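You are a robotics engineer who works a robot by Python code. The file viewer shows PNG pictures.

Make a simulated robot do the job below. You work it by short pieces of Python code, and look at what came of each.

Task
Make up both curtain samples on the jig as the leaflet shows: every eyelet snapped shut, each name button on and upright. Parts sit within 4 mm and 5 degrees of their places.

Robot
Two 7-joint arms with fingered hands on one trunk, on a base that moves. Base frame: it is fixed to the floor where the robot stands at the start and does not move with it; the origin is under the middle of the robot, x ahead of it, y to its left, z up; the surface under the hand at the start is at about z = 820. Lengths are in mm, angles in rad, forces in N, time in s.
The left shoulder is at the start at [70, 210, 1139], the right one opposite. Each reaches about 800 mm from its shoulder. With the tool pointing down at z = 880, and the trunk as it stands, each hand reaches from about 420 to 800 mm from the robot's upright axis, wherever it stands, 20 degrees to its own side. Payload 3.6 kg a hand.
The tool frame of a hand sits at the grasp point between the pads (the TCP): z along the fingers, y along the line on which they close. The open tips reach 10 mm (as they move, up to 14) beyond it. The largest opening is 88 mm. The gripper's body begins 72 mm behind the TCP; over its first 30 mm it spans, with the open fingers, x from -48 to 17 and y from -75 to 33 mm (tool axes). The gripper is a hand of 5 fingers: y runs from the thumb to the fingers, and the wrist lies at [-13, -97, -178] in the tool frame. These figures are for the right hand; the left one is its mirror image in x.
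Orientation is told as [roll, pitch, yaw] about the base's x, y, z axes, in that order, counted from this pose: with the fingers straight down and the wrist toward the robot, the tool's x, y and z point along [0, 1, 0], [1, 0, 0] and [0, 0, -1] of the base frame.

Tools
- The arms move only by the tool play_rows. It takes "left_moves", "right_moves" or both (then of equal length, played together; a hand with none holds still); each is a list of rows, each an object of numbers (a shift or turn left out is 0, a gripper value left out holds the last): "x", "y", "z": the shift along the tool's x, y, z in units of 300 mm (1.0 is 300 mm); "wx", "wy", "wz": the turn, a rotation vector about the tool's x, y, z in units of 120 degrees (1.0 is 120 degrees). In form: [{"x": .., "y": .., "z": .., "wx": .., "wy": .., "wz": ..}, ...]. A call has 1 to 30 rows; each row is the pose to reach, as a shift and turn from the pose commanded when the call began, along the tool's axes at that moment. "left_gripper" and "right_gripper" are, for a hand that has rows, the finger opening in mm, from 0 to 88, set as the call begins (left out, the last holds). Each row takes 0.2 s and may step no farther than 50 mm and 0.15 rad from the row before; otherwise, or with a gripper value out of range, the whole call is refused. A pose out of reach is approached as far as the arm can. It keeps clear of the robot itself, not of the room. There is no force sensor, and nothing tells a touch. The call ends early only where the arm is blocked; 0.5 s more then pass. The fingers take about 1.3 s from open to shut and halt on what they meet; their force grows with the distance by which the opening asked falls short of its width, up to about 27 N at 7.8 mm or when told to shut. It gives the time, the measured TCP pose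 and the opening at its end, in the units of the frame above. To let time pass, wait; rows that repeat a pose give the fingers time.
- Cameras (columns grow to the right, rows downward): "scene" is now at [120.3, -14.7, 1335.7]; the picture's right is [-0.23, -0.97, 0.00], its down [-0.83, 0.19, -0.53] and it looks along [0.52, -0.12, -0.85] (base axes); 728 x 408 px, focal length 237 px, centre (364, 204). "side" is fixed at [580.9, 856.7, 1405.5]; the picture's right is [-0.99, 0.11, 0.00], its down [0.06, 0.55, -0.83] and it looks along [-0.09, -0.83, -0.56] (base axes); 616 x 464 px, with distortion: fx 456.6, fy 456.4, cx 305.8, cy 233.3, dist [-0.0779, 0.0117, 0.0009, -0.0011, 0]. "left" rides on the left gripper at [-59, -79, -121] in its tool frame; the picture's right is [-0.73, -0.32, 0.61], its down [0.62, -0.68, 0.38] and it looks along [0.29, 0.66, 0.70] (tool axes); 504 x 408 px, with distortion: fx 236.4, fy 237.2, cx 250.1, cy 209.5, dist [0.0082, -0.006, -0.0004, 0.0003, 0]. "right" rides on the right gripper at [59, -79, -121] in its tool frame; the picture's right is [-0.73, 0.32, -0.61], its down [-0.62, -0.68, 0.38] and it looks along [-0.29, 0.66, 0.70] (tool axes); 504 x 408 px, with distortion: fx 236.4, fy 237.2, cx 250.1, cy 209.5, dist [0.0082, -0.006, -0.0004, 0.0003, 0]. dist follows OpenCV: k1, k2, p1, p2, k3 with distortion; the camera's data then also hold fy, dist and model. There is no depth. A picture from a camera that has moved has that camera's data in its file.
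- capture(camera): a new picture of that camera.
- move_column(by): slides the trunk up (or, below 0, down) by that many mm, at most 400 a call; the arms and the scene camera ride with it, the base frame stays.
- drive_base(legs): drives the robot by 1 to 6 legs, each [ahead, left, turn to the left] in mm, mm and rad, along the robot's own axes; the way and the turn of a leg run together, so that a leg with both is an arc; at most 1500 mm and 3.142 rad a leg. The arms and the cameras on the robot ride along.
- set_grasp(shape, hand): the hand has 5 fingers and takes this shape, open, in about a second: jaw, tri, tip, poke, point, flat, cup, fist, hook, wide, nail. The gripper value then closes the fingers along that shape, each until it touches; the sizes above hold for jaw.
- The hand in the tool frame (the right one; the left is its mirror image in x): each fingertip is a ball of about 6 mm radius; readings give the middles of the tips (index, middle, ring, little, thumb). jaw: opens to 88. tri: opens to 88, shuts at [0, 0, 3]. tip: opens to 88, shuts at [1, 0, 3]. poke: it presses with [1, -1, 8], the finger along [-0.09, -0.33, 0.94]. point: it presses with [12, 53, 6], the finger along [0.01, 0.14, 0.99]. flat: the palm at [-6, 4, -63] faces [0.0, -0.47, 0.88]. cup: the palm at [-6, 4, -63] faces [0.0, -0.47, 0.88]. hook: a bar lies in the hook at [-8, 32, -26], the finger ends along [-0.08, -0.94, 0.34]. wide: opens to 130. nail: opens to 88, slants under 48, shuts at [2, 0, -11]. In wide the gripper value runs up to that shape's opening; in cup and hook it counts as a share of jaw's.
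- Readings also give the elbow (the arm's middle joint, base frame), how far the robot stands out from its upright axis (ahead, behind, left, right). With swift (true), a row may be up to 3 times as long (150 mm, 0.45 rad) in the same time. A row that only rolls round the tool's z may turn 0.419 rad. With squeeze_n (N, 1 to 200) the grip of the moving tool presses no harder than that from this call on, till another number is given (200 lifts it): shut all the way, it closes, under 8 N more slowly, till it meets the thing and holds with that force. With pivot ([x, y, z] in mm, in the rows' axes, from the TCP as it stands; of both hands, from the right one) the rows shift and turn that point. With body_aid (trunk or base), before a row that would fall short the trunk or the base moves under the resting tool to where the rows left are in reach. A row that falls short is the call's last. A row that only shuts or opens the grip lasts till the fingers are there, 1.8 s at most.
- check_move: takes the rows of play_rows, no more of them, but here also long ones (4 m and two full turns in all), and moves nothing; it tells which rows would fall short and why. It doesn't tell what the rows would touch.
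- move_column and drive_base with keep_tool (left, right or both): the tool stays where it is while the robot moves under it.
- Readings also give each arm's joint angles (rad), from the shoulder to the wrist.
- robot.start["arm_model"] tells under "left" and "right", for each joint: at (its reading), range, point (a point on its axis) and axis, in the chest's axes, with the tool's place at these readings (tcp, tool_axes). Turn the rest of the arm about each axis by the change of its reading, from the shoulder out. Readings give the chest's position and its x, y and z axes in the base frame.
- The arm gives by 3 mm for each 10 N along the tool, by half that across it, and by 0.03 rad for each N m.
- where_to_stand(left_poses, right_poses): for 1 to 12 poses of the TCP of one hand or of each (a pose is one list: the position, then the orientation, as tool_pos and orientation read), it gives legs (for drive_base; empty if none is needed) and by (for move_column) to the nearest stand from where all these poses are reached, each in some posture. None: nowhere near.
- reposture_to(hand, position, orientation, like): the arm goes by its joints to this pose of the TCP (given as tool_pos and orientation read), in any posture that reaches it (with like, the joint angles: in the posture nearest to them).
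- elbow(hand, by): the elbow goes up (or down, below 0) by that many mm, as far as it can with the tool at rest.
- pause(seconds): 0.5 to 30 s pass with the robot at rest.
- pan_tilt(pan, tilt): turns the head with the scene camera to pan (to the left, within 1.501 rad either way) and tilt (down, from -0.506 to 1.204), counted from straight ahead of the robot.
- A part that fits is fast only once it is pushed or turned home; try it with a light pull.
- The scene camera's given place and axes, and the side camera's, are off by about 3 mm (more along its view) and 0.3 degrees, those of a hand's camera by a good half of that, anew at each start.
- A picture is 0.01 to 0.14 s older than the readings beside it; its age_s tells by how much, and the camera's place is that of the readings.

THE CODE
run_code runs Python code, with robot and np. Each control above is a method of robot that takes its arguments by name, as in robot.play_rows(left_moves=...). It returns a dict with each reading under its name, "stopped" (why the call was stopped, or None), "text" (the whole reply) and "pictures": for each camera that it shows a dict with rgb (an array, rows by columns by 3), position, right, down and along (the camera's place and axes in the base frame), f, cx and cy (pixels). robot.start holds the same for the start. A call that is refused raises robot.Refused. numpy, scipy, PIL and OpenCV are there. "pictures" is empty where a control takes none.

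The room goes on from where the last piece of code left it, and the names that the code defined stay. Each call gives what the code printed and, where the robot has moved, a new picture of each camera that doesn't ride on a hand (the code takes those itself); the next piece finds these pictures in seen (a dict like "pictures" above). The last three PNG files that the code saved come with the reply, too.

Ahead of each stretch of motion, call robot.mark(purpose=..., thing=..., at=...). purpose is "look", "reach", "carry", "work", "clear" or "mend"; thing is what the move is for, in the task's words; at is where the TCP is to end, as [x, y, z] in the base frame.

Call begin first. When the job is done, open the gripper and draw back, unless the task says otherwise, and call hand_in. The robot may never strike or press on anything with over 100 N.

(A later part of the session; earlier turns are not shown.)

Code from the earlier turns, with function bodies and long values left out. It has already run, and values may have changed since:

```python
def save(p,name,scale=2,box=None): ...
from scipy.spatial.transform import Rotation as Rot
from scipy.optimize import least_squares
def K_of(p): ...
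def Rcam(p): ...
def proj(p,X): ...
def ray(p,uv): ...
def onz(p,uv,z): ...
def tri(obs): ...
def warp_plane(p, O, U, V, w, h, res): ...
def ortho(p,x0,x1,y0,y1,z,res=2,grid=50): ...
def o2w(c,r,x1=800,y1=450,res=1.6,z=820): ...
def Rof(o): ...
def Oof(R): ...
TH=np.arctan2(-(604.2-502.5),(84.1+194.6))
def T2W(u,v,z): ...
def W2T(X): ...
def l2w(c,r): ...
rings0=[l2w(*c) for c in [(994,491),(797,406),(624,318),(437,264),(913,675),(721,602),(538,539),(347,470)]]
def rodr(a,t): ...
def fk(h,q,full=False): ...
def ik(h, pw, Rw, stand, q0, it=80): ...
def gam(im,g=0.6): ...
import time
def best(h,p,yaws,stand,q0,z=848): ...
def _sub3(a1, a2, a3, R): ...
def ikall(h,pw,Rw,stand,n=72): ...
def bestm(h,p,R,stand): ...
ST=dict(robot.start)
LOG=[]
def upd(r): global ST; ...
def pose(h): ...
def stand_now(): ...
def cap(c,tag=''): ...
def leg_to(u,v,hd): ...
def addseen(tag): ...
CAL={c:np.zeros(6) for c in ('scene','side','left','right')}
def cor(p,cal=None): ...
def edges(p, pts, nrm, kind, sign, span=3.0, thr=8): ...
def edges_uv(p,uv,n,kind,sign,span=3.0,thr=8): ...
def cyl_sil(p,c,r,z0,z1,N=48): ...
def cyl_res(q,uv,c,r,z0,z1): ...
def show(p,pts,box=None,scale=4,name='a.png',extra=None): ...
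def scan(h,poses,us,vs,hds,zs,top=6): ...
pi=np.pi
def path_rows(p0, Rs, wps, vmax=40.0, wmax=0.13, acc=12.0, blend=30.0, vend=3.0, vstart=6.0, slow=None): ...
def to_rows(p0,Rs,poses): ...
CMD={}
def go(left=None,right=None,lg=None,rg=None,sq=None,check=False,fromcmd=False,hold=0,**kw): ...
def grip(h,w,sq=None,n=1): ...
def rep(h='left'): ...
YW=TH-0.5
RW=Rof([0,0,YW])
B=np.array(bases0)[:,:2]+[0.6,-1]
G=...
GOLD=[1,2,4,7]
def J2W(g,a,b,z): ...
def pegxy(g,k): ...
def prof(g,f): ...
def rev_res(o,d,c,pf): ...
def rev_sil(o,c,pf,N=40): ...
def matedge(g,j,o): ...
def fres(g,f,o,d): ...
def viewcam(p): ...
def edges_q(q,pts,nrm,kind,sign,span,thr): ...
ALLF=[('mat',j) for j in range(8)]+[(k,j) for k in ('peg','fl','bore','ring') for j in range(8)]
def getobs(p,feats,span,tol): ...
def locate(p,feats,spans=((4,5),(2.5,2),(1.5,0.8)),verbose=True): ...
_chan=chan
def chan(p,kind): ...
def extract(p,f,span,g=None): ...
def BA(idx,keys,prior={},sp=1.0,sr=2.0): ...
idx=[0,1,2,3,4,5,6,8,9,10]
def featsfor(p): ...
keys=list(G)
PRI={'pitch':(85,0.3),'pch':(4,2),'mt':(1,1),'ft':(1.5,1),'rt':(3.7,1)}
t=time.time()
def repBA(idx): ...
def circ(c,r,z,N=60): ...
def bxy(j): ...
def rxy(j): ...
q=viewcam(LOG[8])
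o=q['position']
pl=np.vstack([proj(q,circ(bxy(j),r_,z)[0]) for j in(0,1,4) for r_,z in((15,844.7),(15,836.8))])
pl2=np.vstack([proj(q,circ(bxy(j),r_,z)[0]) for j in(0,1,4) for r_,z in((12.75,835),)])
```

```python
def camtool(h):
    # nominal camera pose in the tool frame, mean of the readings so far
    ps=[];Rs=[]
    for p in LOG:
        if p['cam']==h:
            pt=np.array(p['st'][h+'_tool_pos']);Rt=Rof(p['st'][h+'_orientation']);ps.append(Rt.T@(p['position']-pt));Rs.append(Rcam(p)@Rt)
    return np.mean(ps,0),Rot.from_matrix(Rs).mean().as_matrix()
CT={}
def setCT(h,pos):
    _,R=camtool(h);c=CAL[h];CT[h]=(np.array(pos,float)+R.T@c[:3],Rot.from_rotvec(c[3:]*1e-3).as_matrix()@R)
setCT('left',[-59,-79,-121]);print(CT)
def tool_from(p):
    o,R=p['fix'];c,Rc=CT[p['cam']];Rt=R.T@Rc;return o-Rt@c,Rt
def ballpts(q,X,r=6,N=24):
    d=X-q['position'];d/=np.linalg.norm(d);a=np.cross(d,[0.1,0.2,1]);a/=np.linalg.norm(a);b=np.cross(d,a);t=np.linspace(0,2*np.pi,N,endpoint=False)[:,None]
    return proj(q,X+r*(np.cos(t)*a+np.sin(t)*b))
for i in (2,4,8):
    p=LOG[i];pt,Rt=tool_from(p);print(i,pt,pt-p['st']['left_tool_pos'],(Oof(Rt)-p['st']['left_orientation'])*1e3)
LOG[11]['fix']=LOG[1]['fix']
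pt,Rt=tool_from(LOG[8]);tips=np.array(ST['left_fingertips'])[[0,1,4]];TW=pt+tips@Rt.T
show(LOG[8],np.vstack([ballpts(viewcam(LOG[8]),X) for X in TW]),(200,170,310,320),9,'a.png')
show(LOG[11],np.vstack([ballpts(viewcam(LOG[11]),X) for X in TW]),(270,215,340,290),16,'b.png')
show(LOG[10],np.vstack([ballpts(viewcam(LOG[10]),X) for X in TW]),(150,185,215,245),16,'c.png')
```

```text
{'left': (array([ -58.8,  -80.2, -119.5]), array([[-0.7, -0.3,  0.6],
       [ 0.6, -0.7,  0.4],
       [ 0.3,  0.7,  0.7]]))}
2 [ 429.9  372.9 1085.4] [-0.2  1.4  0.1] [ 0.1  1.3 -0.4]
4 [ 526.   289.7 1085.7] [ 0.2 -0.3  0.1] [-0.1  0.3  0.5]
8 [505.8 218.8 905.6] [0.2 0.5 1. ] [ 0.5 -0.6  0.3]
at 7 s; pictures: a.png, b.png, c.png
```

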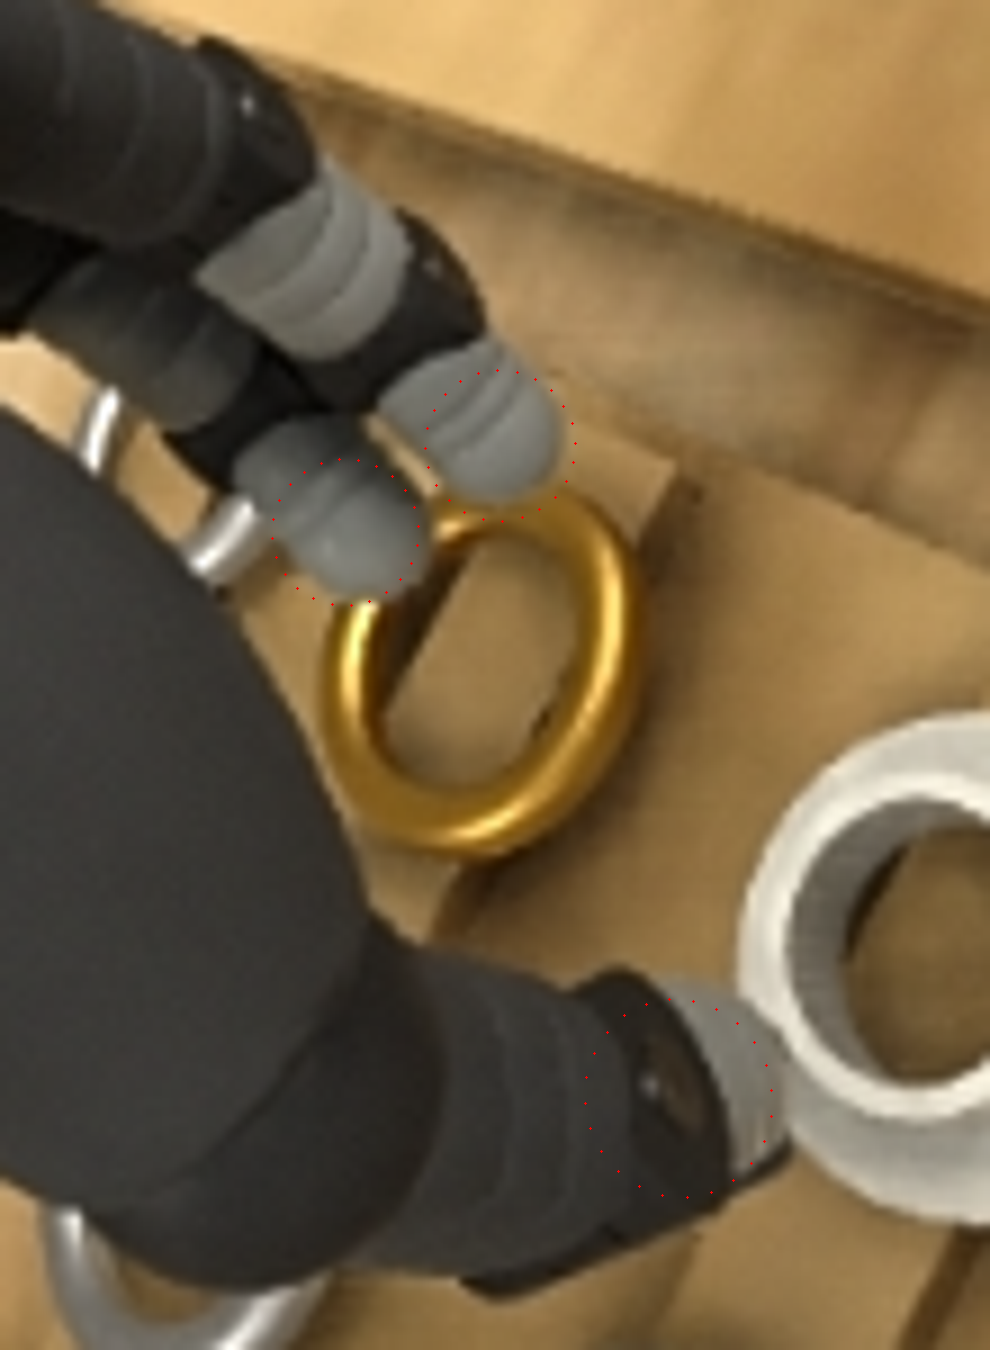

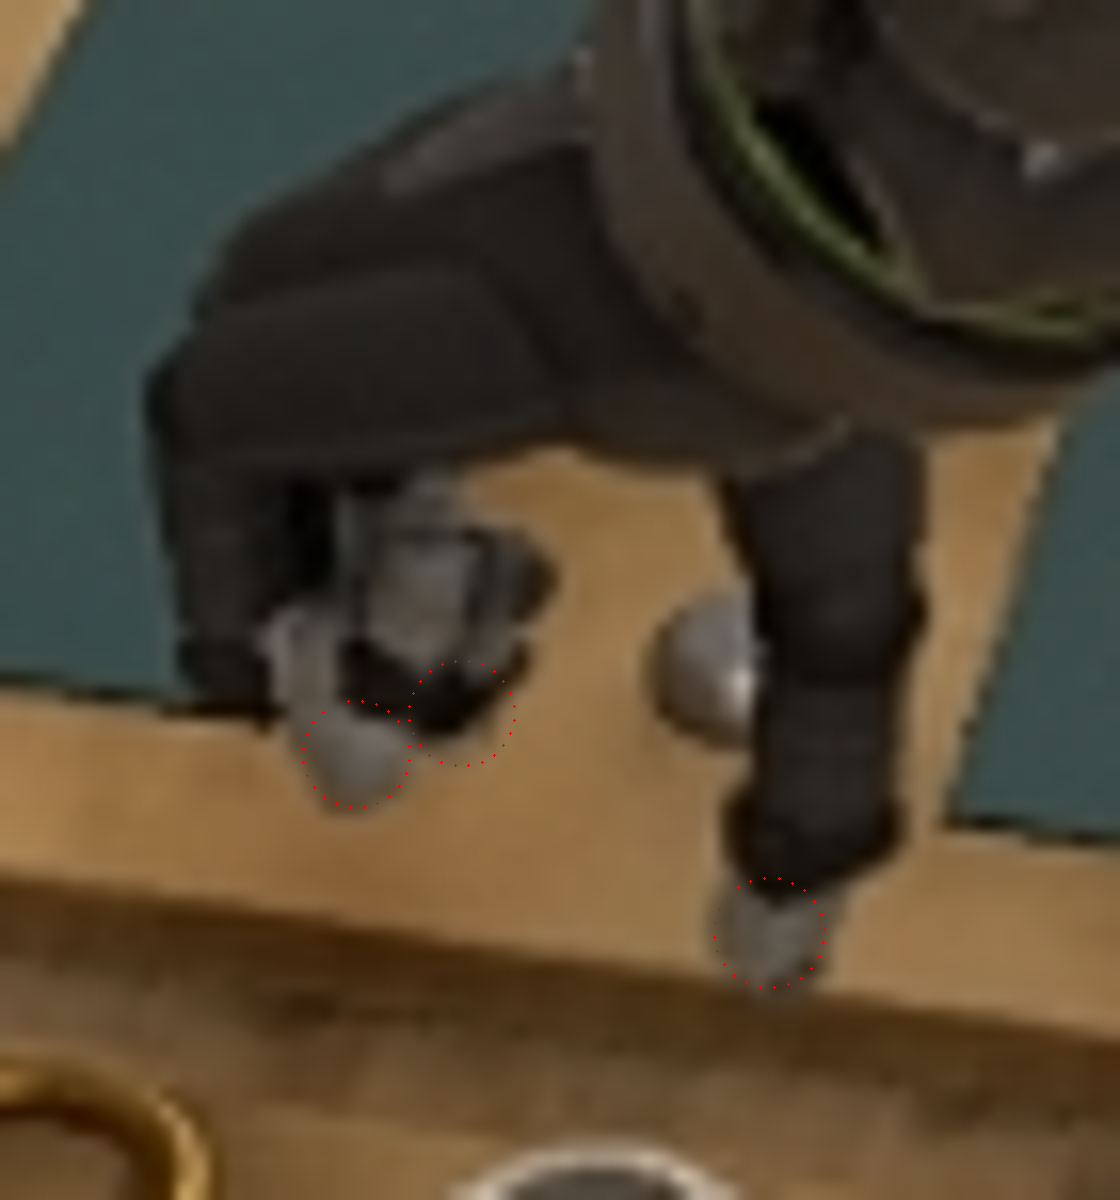

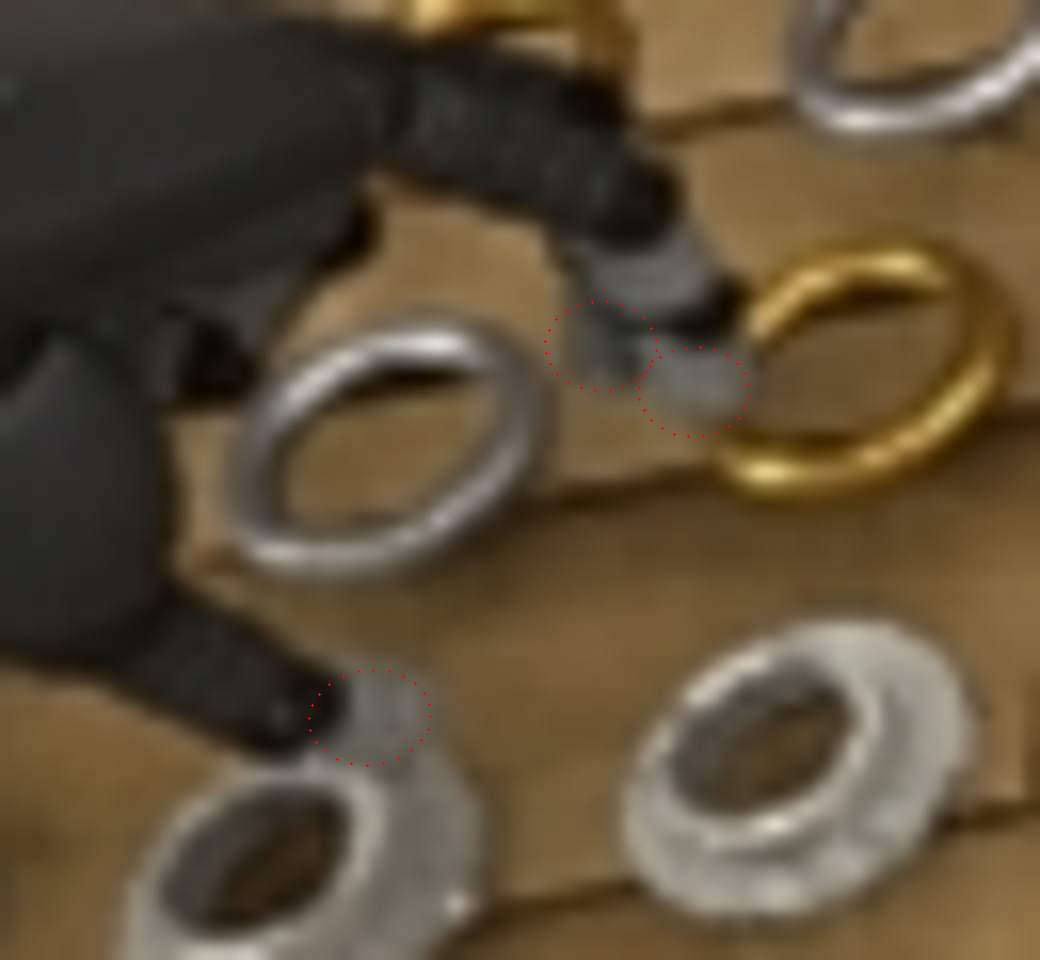

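```python
EST={}
_upd0=upd
def upd(r):
    EST.clear();return _upd0(r)
def pose(h):
    if h in EST: return EST[h]
    return np.array(ST[h+'_tool_pos'],float),Rof(ST[h+'_orientation'])
GONE=set()
def feats_now(): return [f for f in ALLF if f not in GONE and f[0]!='ring']
def look(tag,extra=None,verbose=False,feats=None):
    p=cap('left',tag);x=locate(p,feats if feats is not None else feats_now(),spans=((3,3),(2,1.2),(1.5,0.6)),verbose=False)
    pt,Rt=tool_from(p);EST['left']=(pt,Rt)
    print('[%d %s] nf=%d tool'%(len(LOG)-1,tag,len(p['ob'])),pt,'rpy',np.round(Oof(Rt)*1e3),'vs reading',pt-ST['left_tool_pos'],'vs aim',pt-CMD['left'][0],'w',ST['left_grip_width'])
    return p
EST['left']=tool_from(LOG[8])
def tcp_for(c,z,R,off=(0,0.6)): return np.r_[c,z]-R@np.array([off[0],off[1],0])
go(left=[(tcp_for(bxy(0),846.8,RW),RW)],vmax=25,acc=6,vend=1.5)
p=look('b0 down');show(p,None,(180,150,340,340),6,'a.png')
```

```text
[12 b0 down] nf=15 tool [504.4 221.3 847.1] rpy [  -0.   -2. -851.] vs reading [-0.1  0.9  0.5] vs aim [ 0.3 -0.1  0.3] w 40.8
at 9 s; pictures: scene, side, a.png
```

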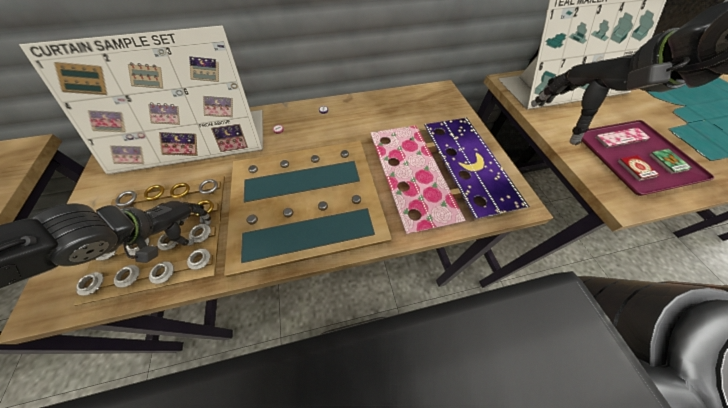

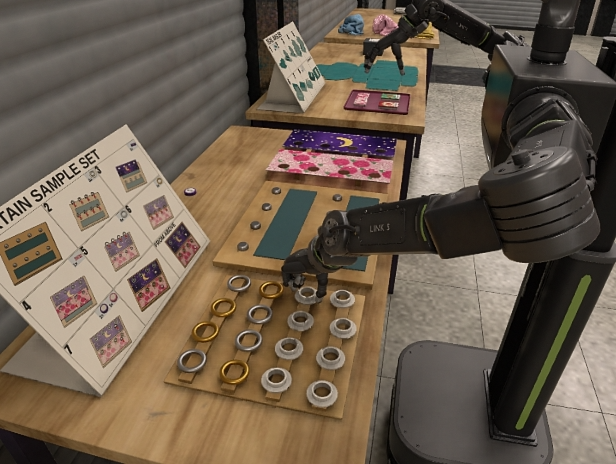

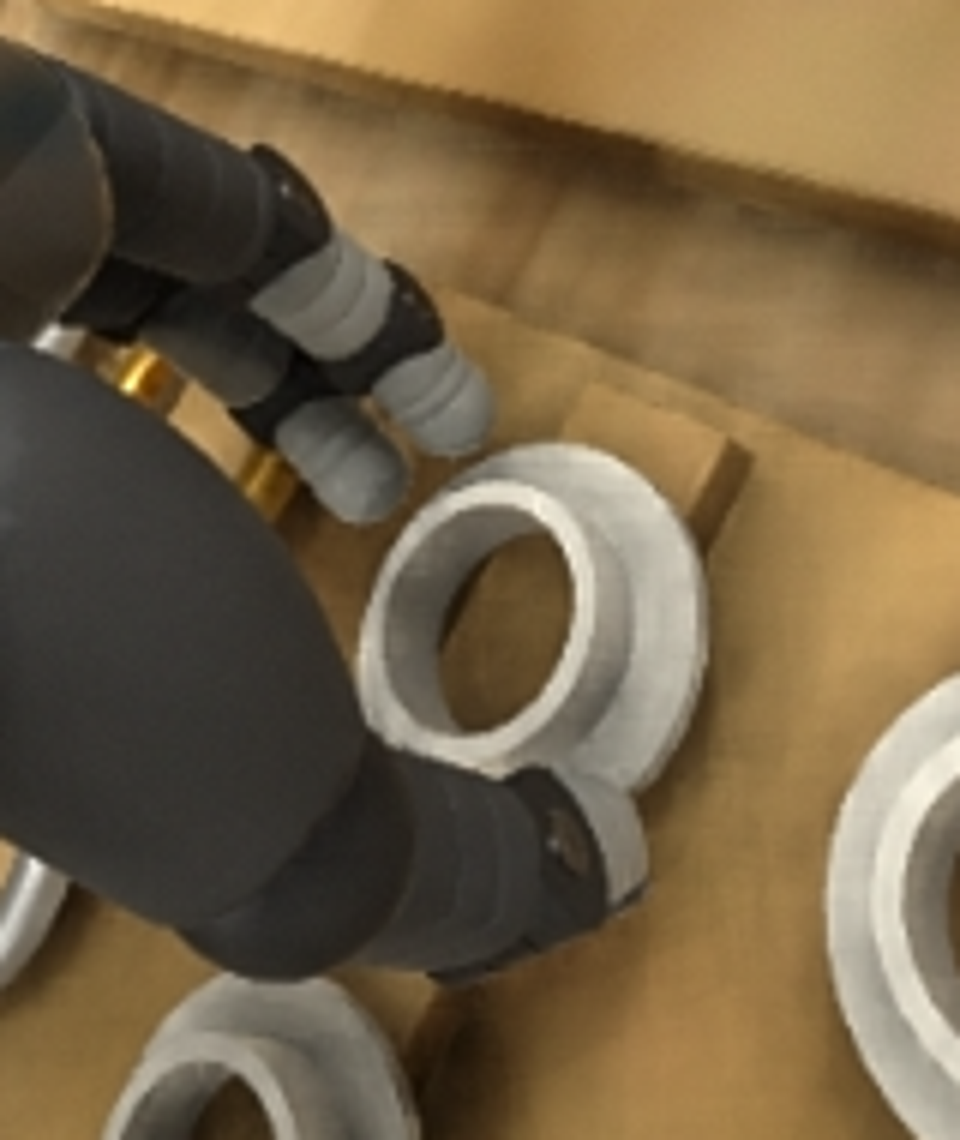

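```python
def fit_base(p,x0,verbose=True,name=None,tilt=True):
    # x = cx,cy,z(flange top),tilt rx,ry ; returns world pose of a base
    q=viewcam(p);o=q['position'];x=np.r_[x0,0,0][:5].astype(float)
    def loc(x):
        R=Rot.from_rotvec([x[3],x[4],0]).as_matrix();return R,x[:3]
    PF=[np.array([[G['fr'],-G['ft']],[G['fr'],0]]),np.array([[G['bri'],G['bh']]])]
    for span,tol in ((5,4),(2.5,1.2),(1.5,0.5)):
        R,c=loc(x);ol=R.T@(o-c);ob=[]
        for pf,kind,sg in ((PF[0],'white',-1),(PF[1],'lum',1)):
            pts,n=rev_sil(ol,np.zeros(2),pf,64)
            if kind=='white': k=n[:,:2]@(-ol[:2]/np.linalg.norm(ol[:2]))<0.45;pts,n=pts[k],n[k]
            uv=edges_q(q,pts@R.T+c,n@R.T,kind,sg,span,12)
            if len(uv)==0: continue
            d=ray(q,uv);k=np.abs(rev_res(ol,d@R,np.zeros(2),pf))<tol;ob.append((pf,uv[k],d[k]))
        def F(x):
            R,c=loc(x);return np.concatenate([rev_res(R.T@(o-c),d@R,np.zeros(2),pf)/0.15 for pf,uv,d in ob]+[x[3:]/(0.1 if tilt else 1e-4)])
        s=least_squares(F,x,loss='cauchy' if span<5 else 'soft_l1');x=s.x
    if verbose: print('  base at',x[:3],'tilt deg',np.degrees(x[3:]),'n',[len(o_[1]) for o_ in ob],'rms %.2f'%(np.std(s.fun)*0.15))
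    if name:
        m=proj(q,x[:3])[0];show(p,np.vstack([o_[1] for o_ in ob]),(m[0]-70,m[1]-70,m[0]+70,m[1]+70),5,name)
    return x
x=fit_base(p,[*bxy(0),G['zf']])
GONE|={('fl',0),('bore',0)}
grip('left',0,sq=8);rep()
p=look('b0 shut');x=fit_base(p,[*bxy(0),G['zf']],name='a.png');pt,Rt=pose('left');print(Rt.T@(x[:3]-pt))
```

```text
base at [504.3 221.  837.1] tilt deg [ 0.4 -0.8] n [15, 64] rms 0.10
left t=10.0 pos [504.1 220.4 846.9] T [398.  379.9 846.9] ori [-0.002, -0.002, -0.851] w 25.0 tips [[-7.7, 17.5, 3.6], [6.4, 18.1, 3.7], [0.4, -20.9, 3.2]] err [ 0.  -1.   0.1]
[13 b0 shut] nf=13 tool [504.  221.4 847.3] rpy [  -1.   -3. -850.] vs reading [-0.1  1.   0.4] vs aim [-0.1  0.1  0.5] w 25.0
  base at [504.5 221.  837. ] tilt deg [0.7 0.3] n [16, 53] rms 0.16
[ 0.2  0.7 10.3]
at 10 s; pictures: scene, side, a.png
```

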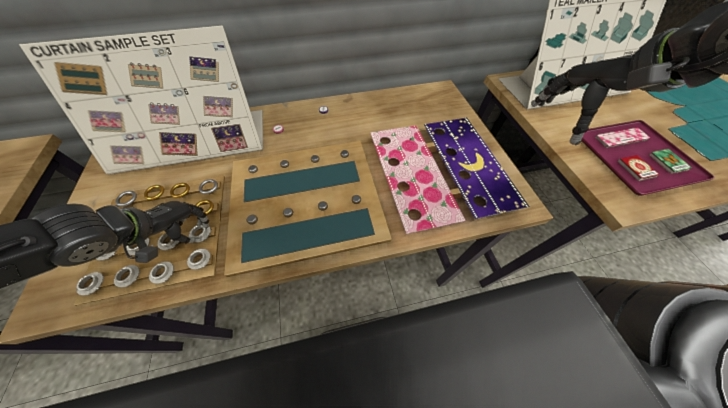

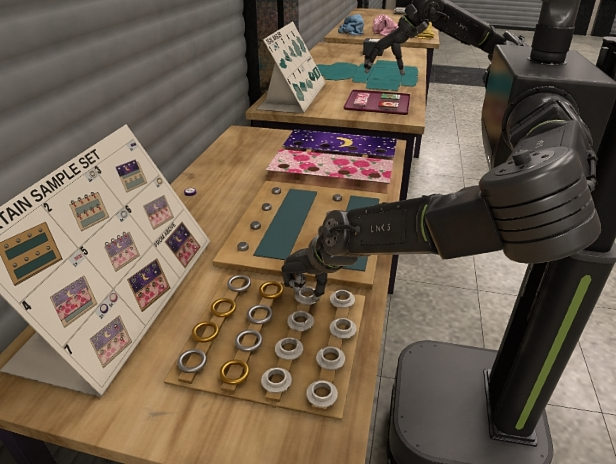

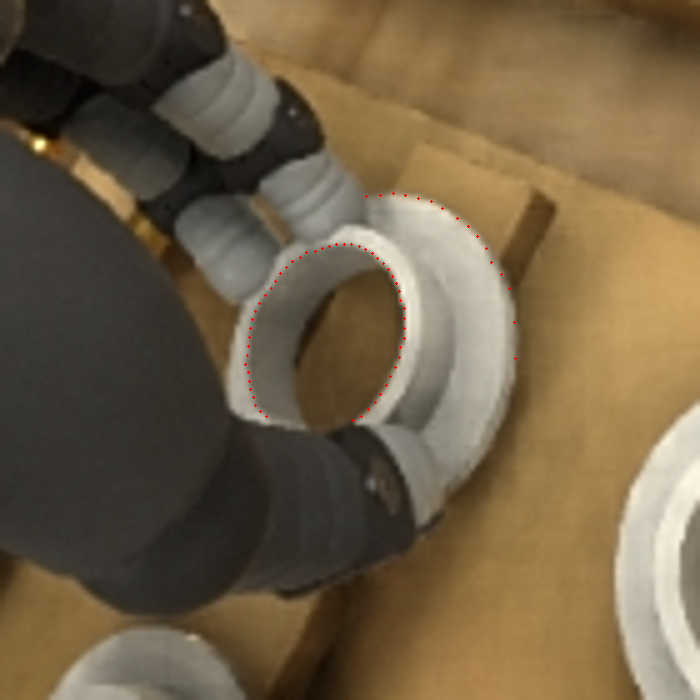

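```python
INH=Rt.T@(x[:3]-pt)
def up(dz,h='left'): p_,R_=pose(h);return (p_+[0,0,dz],R_)
def carry_base(k,R):
    tgt=np.r_[pegxy(G,k),G['zj']+2]-R@INH
    robot.mark(purpose='carry',thing='eyelet base onto its peg',at=tgt.tolist())
    p0,_=pose('left')
    wp=[(p0+[0,0,42],R),(tgt+[0,0,42],R),(tgt+[0,0,17],R)]
    return wp
wp=carry_base(3,RW);print(go(left=wp,check=True)['text'])
go(left=wp,blend=25);rep()
p=look('over peg3',feats=[f for f in feats_now() if f!=('peg',3)]);pt,Rt=pose('left');x=fit_base(p,pt+Rt@INH,name='a.png');print(Rt.T@(x[:3]-pt),x[:2]-pegxy(G,3))
show(p,np.vstack([o_[1] for o_ in p['ob']]),None,2.5,'b.png')
```

```text
left hand would fall short: row 9, 10, 11, 12, 13, 14, 15 (row 9: joint 1, 2 at its end (1 is at the shoulder); short by 30.0 mm and 0.0 rad; another posture of the arm reaches the last pose; with body_aid the robot looks for a place from which the rows are in reach)
left fingertips at the last pose, as now bent (base frame): [[543.0, -205.0, 858.0], [554.0, -196.0, 859.0], [549.0, -169.0, 911.0], [555.0, -162.0, 916.0], [523.0, -172.0, 859.0]]
left t=12.5 pos [520.9  -6.7 888. ] T [491.6 172.3 888. ] ori [0.001, 0.002, -0.849] w 0.0 tips [[-8.6, 3.4, 4.4], [6.9, 5.8, 2.9], [0.5, -5.9, 1.9]] err [-14.8 180.4  23.6]
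[14 over peg3] nf=8 tool [522.3  -6.8 888.9] rpy [   2.    4. -849.] vs reading [ 1.4 -0.1  0.9] vs aim [-13.4 180.3  24.5] w 0.0
  base at [525.   -5.1 876.9] tilt deg [1.3 0.3] n [0, 10] rms 0.20
[ 3.2  0.6 12. ] [-11.2 182.4]
at 12 s; pictures: scene, side, a.png, b.png
```

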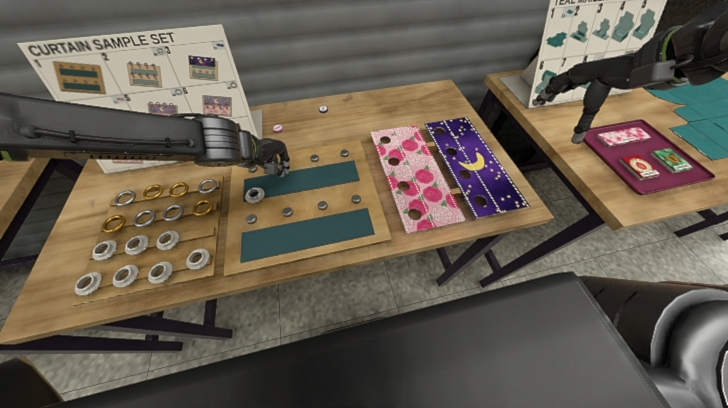

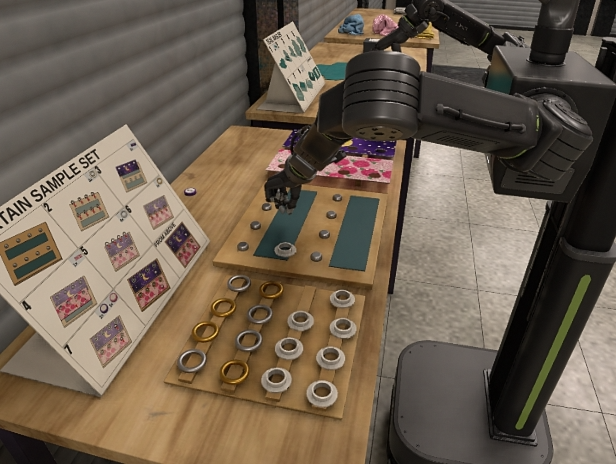

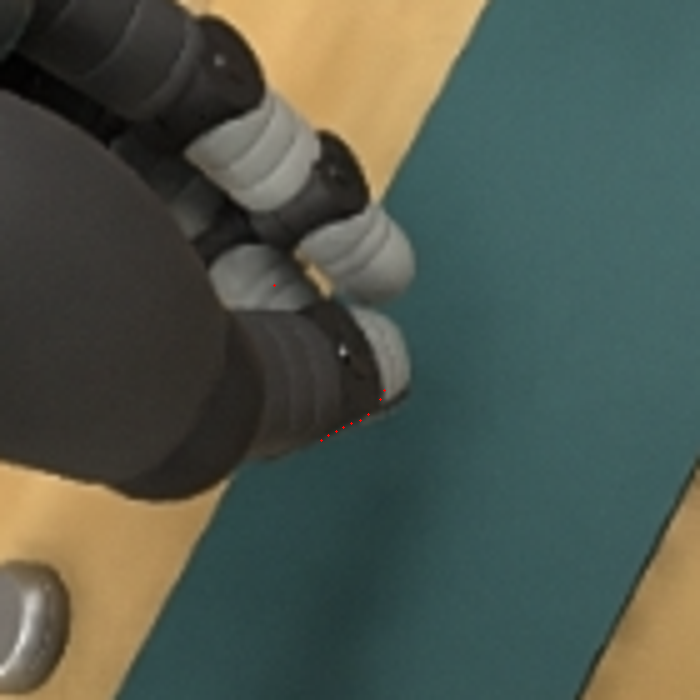

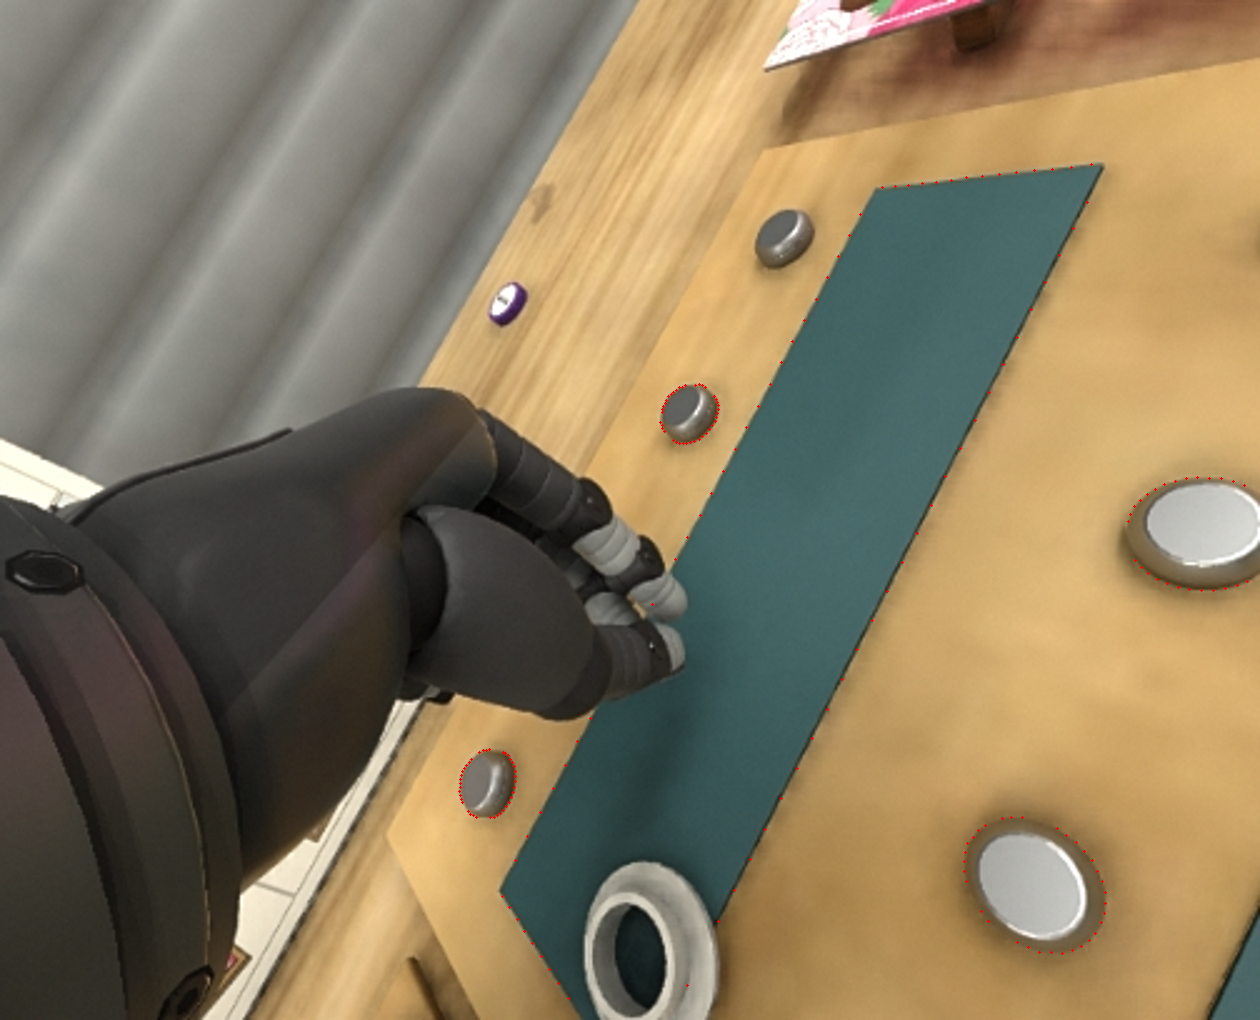

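```python
print(ST['left_joint angles'],ST['left_elbow'],stand_now())
tg2={'pFL':pegxy(G,0),'pFR':pegxy(G,3),'pNL':pegxy(G,4),'pNR':pegxy(G,7),'bNR':bxy(4),'bNL':bxy(7),'bFL':bxy(3),'rFR':rxy(0),'rFL':rxy(3)}
for k,c in tg2.items():
    Q,mg,EL=ikall('left',[*c,850],RW,stand_now())
    for nm,m in (('A',Q[:,1]>pi/2),('B',Q[:,1]<pi/2)):
        for wn,w in (('+',Q[:,4]>0),('-',Q[:,4]<0)):
            kk=m&w
            if kk.any(): j=np.where(kk)[0][mg[kk].argmax()];print(k,nm,wn,round(mg[j],2),np.round(Q[j],2).tolist(),W2T(EL[j]))
addseen('dropped');locate(LOG[-1],feats_now());locate(LOG[-2],[f for f in feats_now() if f[0]!='bore'])
c0=onz(viewcam(LOG[14]),(652/2.5,957/2.5),839)[0];print(c0,W2T(c0))
x=fit_base(LOG[14],c0,name='a.png');xs=fit_base(LOG[-1],c0,name='b.png',tilt=False)
show(LOG[13],None,(215,195,300,295),14,'c.png')
```

```text
[-1.154, 2.564, 0.792, 1.936, 0.981, -0.559, 1.239] [419.4, 312.2, 1230.6] (-3.3, 81.6, -0.34, 1140.7)
pFL B + 0.75 [1.49, 0.8, -1.81, 1.55, 1.27, -0.65, 0.4] [ 265.   488.  1115.6]
pFL B - 0.34 [1.71, 0.73, -2.16, 1.55, -1.75, 0.47, -2.66] [ 277.4  473.7 1160.8]
pFR B + 0.55 [1.44, 0.15, -1.75, 1.26, 1.03, -0.85, 0.85] [ 338.3  306.5 1096.2]
pFR B - 0.55 [1.44, 0.15, -1.75, 1.26, -2.11, 0.85, -2.3] [ 338.3  306.5 1096.2]
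pNL A + 0.16 [-1.0, 2.36, 0.4, 2.23, 0.4, -0.48, 1.64] [ 235.1  496.4 1241.6]
pNL A - 0.12 [-1.0, 2.36, 0.4, 2.23, -2.74, 0.48, -1.51] [ 235.1  496.4 1241.6]
pNL B + 0.29 [0.57, 1.06, -0.84, 2.23, 0.81, -1.1, 0.52] [ 140.1  543.2 1009.7]
pNL B - 0.29 [0.57, 1.06, -0.84, 2.23, -2.33, 1.1, -2.62] [ 140.1  543.2 1009.7]
pNR B + 0.46 [1.73, 0.18, -2.1, 1.94, 0.77, -0.96, 1.65] [ 338.8  317.4 1174.8]
pNR B - 0.46 [1.73, 0.18, -2.1, 1.94, -2.37, 0.96, -1.49] [ 338.8  317.4 1174.8]
bNR A + 0.17 [-0.56, 2.26, -0.29, 2.34, 2.65, 0.3, -0.88] [ 155.9  528.8 1285.8]
bNR A - 0.17 [1.95, 1.68, -2.39, 2.34, -2.12, 0.67, -2.81] [  26.2  592.5 1116.5]
bNR B + 0.17 [-0.38, 0.87, 0.29, 2.34, 1.03, -1.24, -0.08] [-13.1 525.5 954. ]
bNR B - 0.13 [-0.87, 1.4, 0.48, 2.34, -2.1, 0.74, -2.87] [  17.2  589.7 1095.5]
bNL A + 0.71 [1.46, 1.82, -1.86, 1.73, 2.08, -0.7, -0.93] [ -16.9  589.3 1138.4]
bNL A - 0.76 [1.19, 1.8, -1.65, 1.73, -0.96, 0.65, 2.15] [  -9.5  590.1 1154.9]
bNL B + 0.33 [-0.82, 1.14, 0.77, 1.73, 1.71, -1.02, -0.79] [ -34.2  572.2 1051.5]
bNL B - 0.33 [-0.82, 1.14, 0.77, 1.73, -1.43, 1.02, 2.35] [ -34.2  572.2 1051.5]
bFL A + 0.68 [0.06, 1.63, -0.49, 1.56, 2.19, -0.65, -0.91] [  56.7  592.7 1146.1]
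bFL A - 0.83 [-0.32, 1.74, -0.23, 1.56, -0.71, 0.56, 2.08] [  72.3  589.3 1175. ]
bFL B + 0.6 [-0.49, 1.44, 0.26, 1.56, 1.91, -0.82, -0.78] [  40.7  590.7 1099.4]
bFL B - 0.6 [-0.49, 1.44, 0.26, 1.56, -1.23, 0.82, 2.36] [  40.7  590.7 1099.4]
rFR A + 0.08 [-1.04, 2.48, 0.23, 1.59, 0.29, 0.13, 1.79] [ 259.4  470.  1242.2]
rFR A - 0.09 [-1.06, 2.42, 0.31, 1.59, -0.27, 0.13, 2.28] [ 252.5  482.5 1233.2]
rFR B + 0.77 [1.41, 1.09, -1.72, 1.59, 1.48, -0.64, 0.02] [ 197.7  544.9 1111.4]
rFR B - 0.16 [1.85, -0.24, 2.35, 1.59, -1.15, -1.07, -2.07] [ 331.7  236.1 1204.4]
rFL B + 0.57 [1.43, 1.1, -1.79, 0.92, 2.29, -0.82, -1.0] [ 194.9  546.8 1111.9]
rFL B - 0.62 [1.5, 1.08, -1.93, 0.92, -0.74, 0.8, 2.1] [ 198.1  545.6 1120.5]
side dropped feats 29 dx [ 0.2 -0.1 -0.4 -0.3 -0.3 -0. ] rms px 0.09
scene dropped feats 22 dx [ 0.   0.1  0.2  0.6 -0.1 -0.1] rms px 0.16
[531.6  76.5 839. ] [473.2 254.1 839. ]
  base at [534.1  76.4 840.1] tilt deg [ 0.4 -0.4] n [21, 55] rms 0.15
  base at [534.1  78.  841.7] tilt deg [-0. -0.] n [30, 33] rms 0.24
at 12 s; pictures: a.png, b.png, c.png
```

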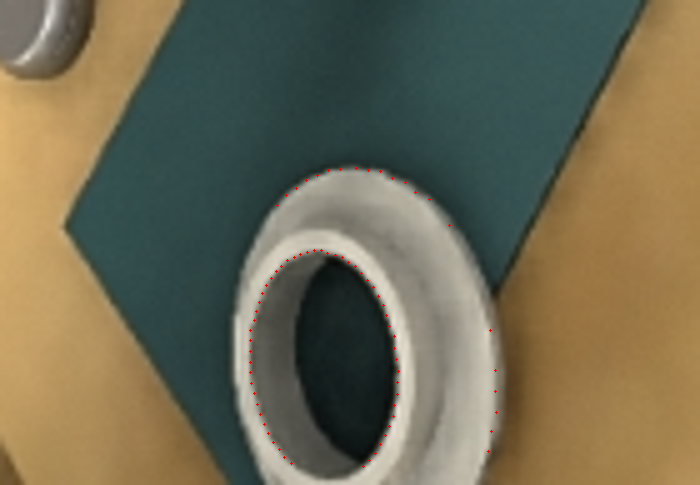

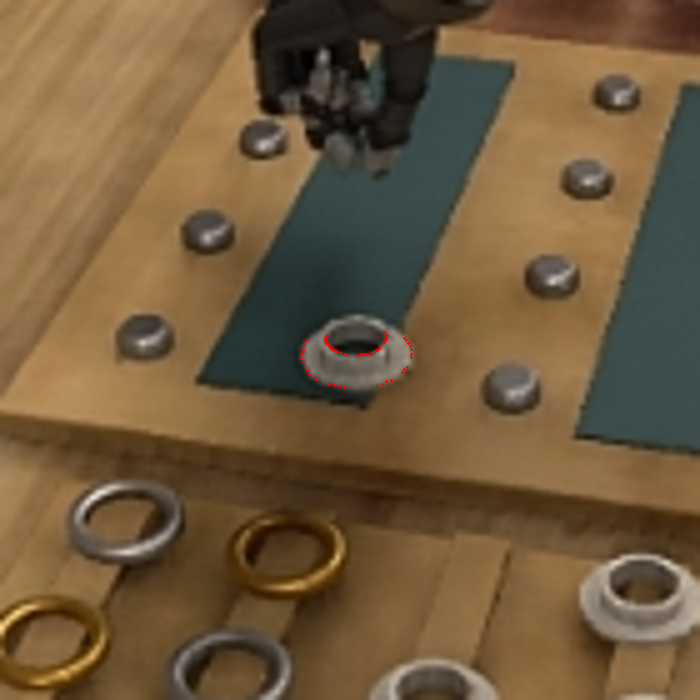

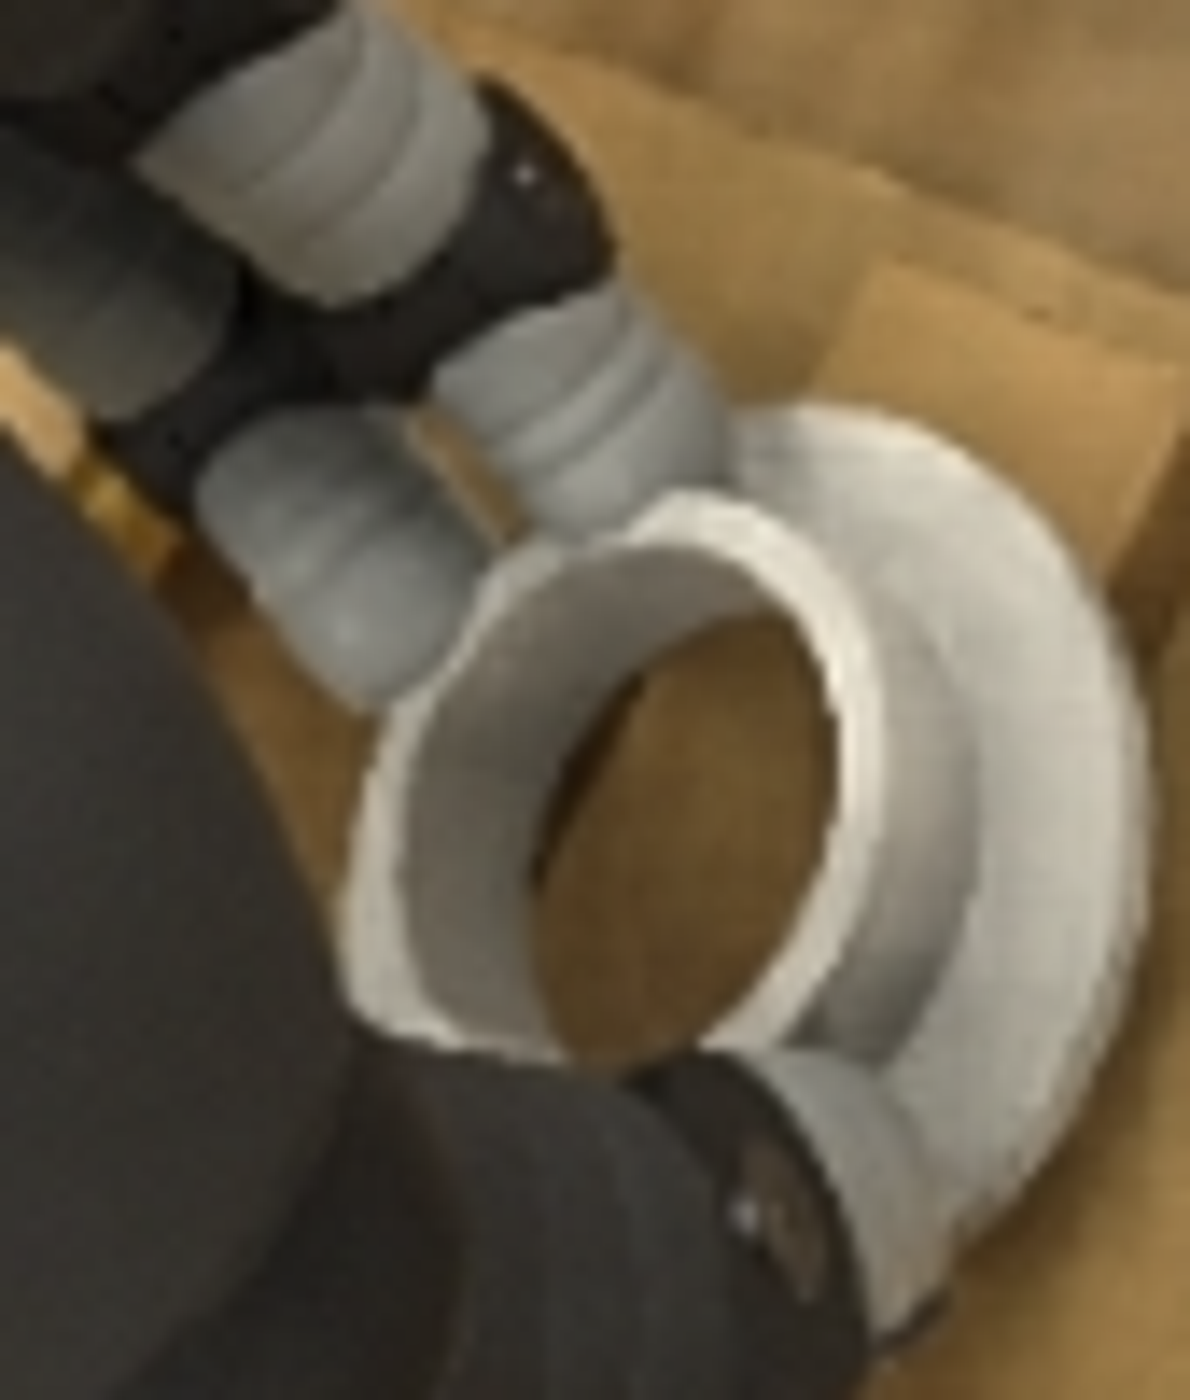

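```python
cd=x[:2].copy();sn=stand_now()
def fkw(h,q):
    sn=stand_now();Rc=rodr([0,0,1],sn[2]);p_,R_,pts,_=fk(h,q,True);o=np.array([sn[0],sn[1],sn[3]]);return Rc@p_+o,Rc@R_,Rc@pts[3]+o
def nearest(h,pw,R,ql,minm=0.1):
    Q,mg,EL=ikall(h,pw,R,stand_now());k=mg>minm;Q=Q[k];j=np.linalg.norm(Q-ql,axis=1).argmin();return Q[j],mg[k][j]
for pa in [np.r_[cd,960],T2W(440,330,990)]:
    qa,_=nearest('left',pa,RW,np.array(ST['left_joint angles']),0.0);qb,m=nearest('left',np.r_[cd,940],RW,np.array([1.45,0.9,-1.8,1.9,1.1,-0.7,0.6]))
    print(qa,qb,m)
    for t in np.linspace(0,1,7): p_,R_,e_=fkw('left',qa+(qb-qa)*t);print('  ',W2T(p_),Oof(R_),W2T(e_))
```

```text
[-0.9  2.3  0.8  2.   1.4 -0.6  0.7] [ 1.7  1.  -1.8  2.   1.2 -0.9  0.6] 0.4783639469936767
   [475.6 254.9 960. ] [-0.  -0.  -0.8] [ 213.6  511.  1250.4]
   [474.4 403.5 992.6] [ 0.1 -0.  -0.5] [ 127.6  553.1 1261.9]
   [444.9 479.2 983.8] [-0.  -0.1 -0.3] [  64.9  581.1 1222.2]
   [435.5 468.9 947.4] [-0.2 -0.1 -0.3] [  51.3  592.6 1159.4]
   [451.3 395.3 923.2] [-0.3 -0.  -0.4] [  88.5  587.3 1111.3]
   [467.4 306.3 924.9] [-0.2 -0.  -0.6] [ 153.9  567.4 1107.5]
   [475.5 254.9 940. ] [-0.   0.  -0.8] [ 212.3  536.4 1156.8]
[-0.9  1.9  0.9  2.1  1.5 -0.8  0.4] [ 1.7  1.  -1.8  2.   1.2 -0.9  0.6] 0.4783639469936767
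   [440.1 330.  990. ] [-0.   0.  -0.8] [ 135.   570.1 1202.6]
   [433.  404.2 986.6] [-0.  -0.  -0.6] [  84.4  585.5 1190.1]
   [426.3 427.  965.6] [-0.1 -0.  -0.5] [  60.6  592.3 1151.7]
   [434.1 397.5 941.6] [-0.2 -0.  -0.5] [  73.1  589.5 1110.1]
   [450.3 335.9 930.3] [-0.3 -0.1 -0.6] [ 116.   577.9 1089. ]
   [463.4 276.5 931.7] [-0.2 -0.  -0.7] [ 170.4  559.3 1103.9]
   [475.5 254.9 940. ] [ 0.  -0.  -0.8] [ 212.3  536.4 1156.8]
at 12 s; pictures: none, as the robot has not moved
```

```python
def gos(**kw):
    t=go(check=True,**kw)['text']
    if not t.startswith('every row is in reach'): print(t);raise RuntimeError('not in reach')
    return go(**kw)
robot.mark(purpose='mend',thing='eyelet base that slipped onto the mat',at=[float(cd[0]),float(cd[1]),935.])
gos(left=[(np.r_[cd,955],RW)],lg=48)
r=upd(robot.reposture_to(hand='left',position=[float(cd[0]),float(cd[1]),930.],orientation=[0,0,float(YW)],like=[1.5,0.95,-1.7,2.0,1.2,-0.9,0.6]))
CMD['left']=(np.r_[cd,930],RW)
r=upd(robot.set_grasp(shape='nail',hand='left'));print(r['text'])
p=look('nail above');save(p,'a.png',2.5)
```

```text
clock: 18.7
left_tool_pos: [533.8, 76.4, 928.6]
left_orientation: [-0.005, 0.001, -0.847]
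left_grip_width: 82.7
left_shape: nail
left_fingertips: [[-1.2, 49.0, 2.3], [8.4, -2.5, -37.4], [20.8, -7.0, -46.6], [29.7, -7.3, -51.8], [0.2, -49.8, 0.9]]
left_joint angles: [1.487, 1.052, -1.576, 2.047, 1.147, -0.962, 0.614]
left_elbow: [384.0, 434.3, 1125.1]
right_tool_pos: [206.5, -428.2, 1074.7]
right_orientation: [0.006, -0.002, -0.351]
right_grip_width: 87.6
right_shape: jaw
right_fingertips: [[4.7, 48.5, 1.9], [-9.1, 50.8, 3.0], [-22.9, 50.1, -0.4], [-36.2, 47.6, -16.0], [-0.2, -50.4, 0.9]]
right_joint angles: [1.885, 1.826, -1.403, 2.243, -1.604, 1.396, -2.707]
right_elbow: [-159.1, -411.3, 1131.1]
trunk travel left (down, up): [-675.0, 265.0]
robot x, y, heading: [-2.0, 82.6, -0.34]
stands out: [561.0, 267.0, 526.0, 578.0]
chest position: [-2.1, 81.9, 1140.3]
chest axes: [[0.9418, -0.3361, -0.0018], [0.3361, 0.9418, 0.0005], [0.0015, -0.0011, 1.0]]
head pan, tilt: [-0.23, 1.011]
[17 nail above] nf=12 tool [534.1  76.7 930.6] rpy [  -4.    0. -847.] vs reading [0.3 0.3 2. ] vs aim [0.1 0.2 0.6] w 82.7
at 19 s; pictures: scene, side, a.png
```

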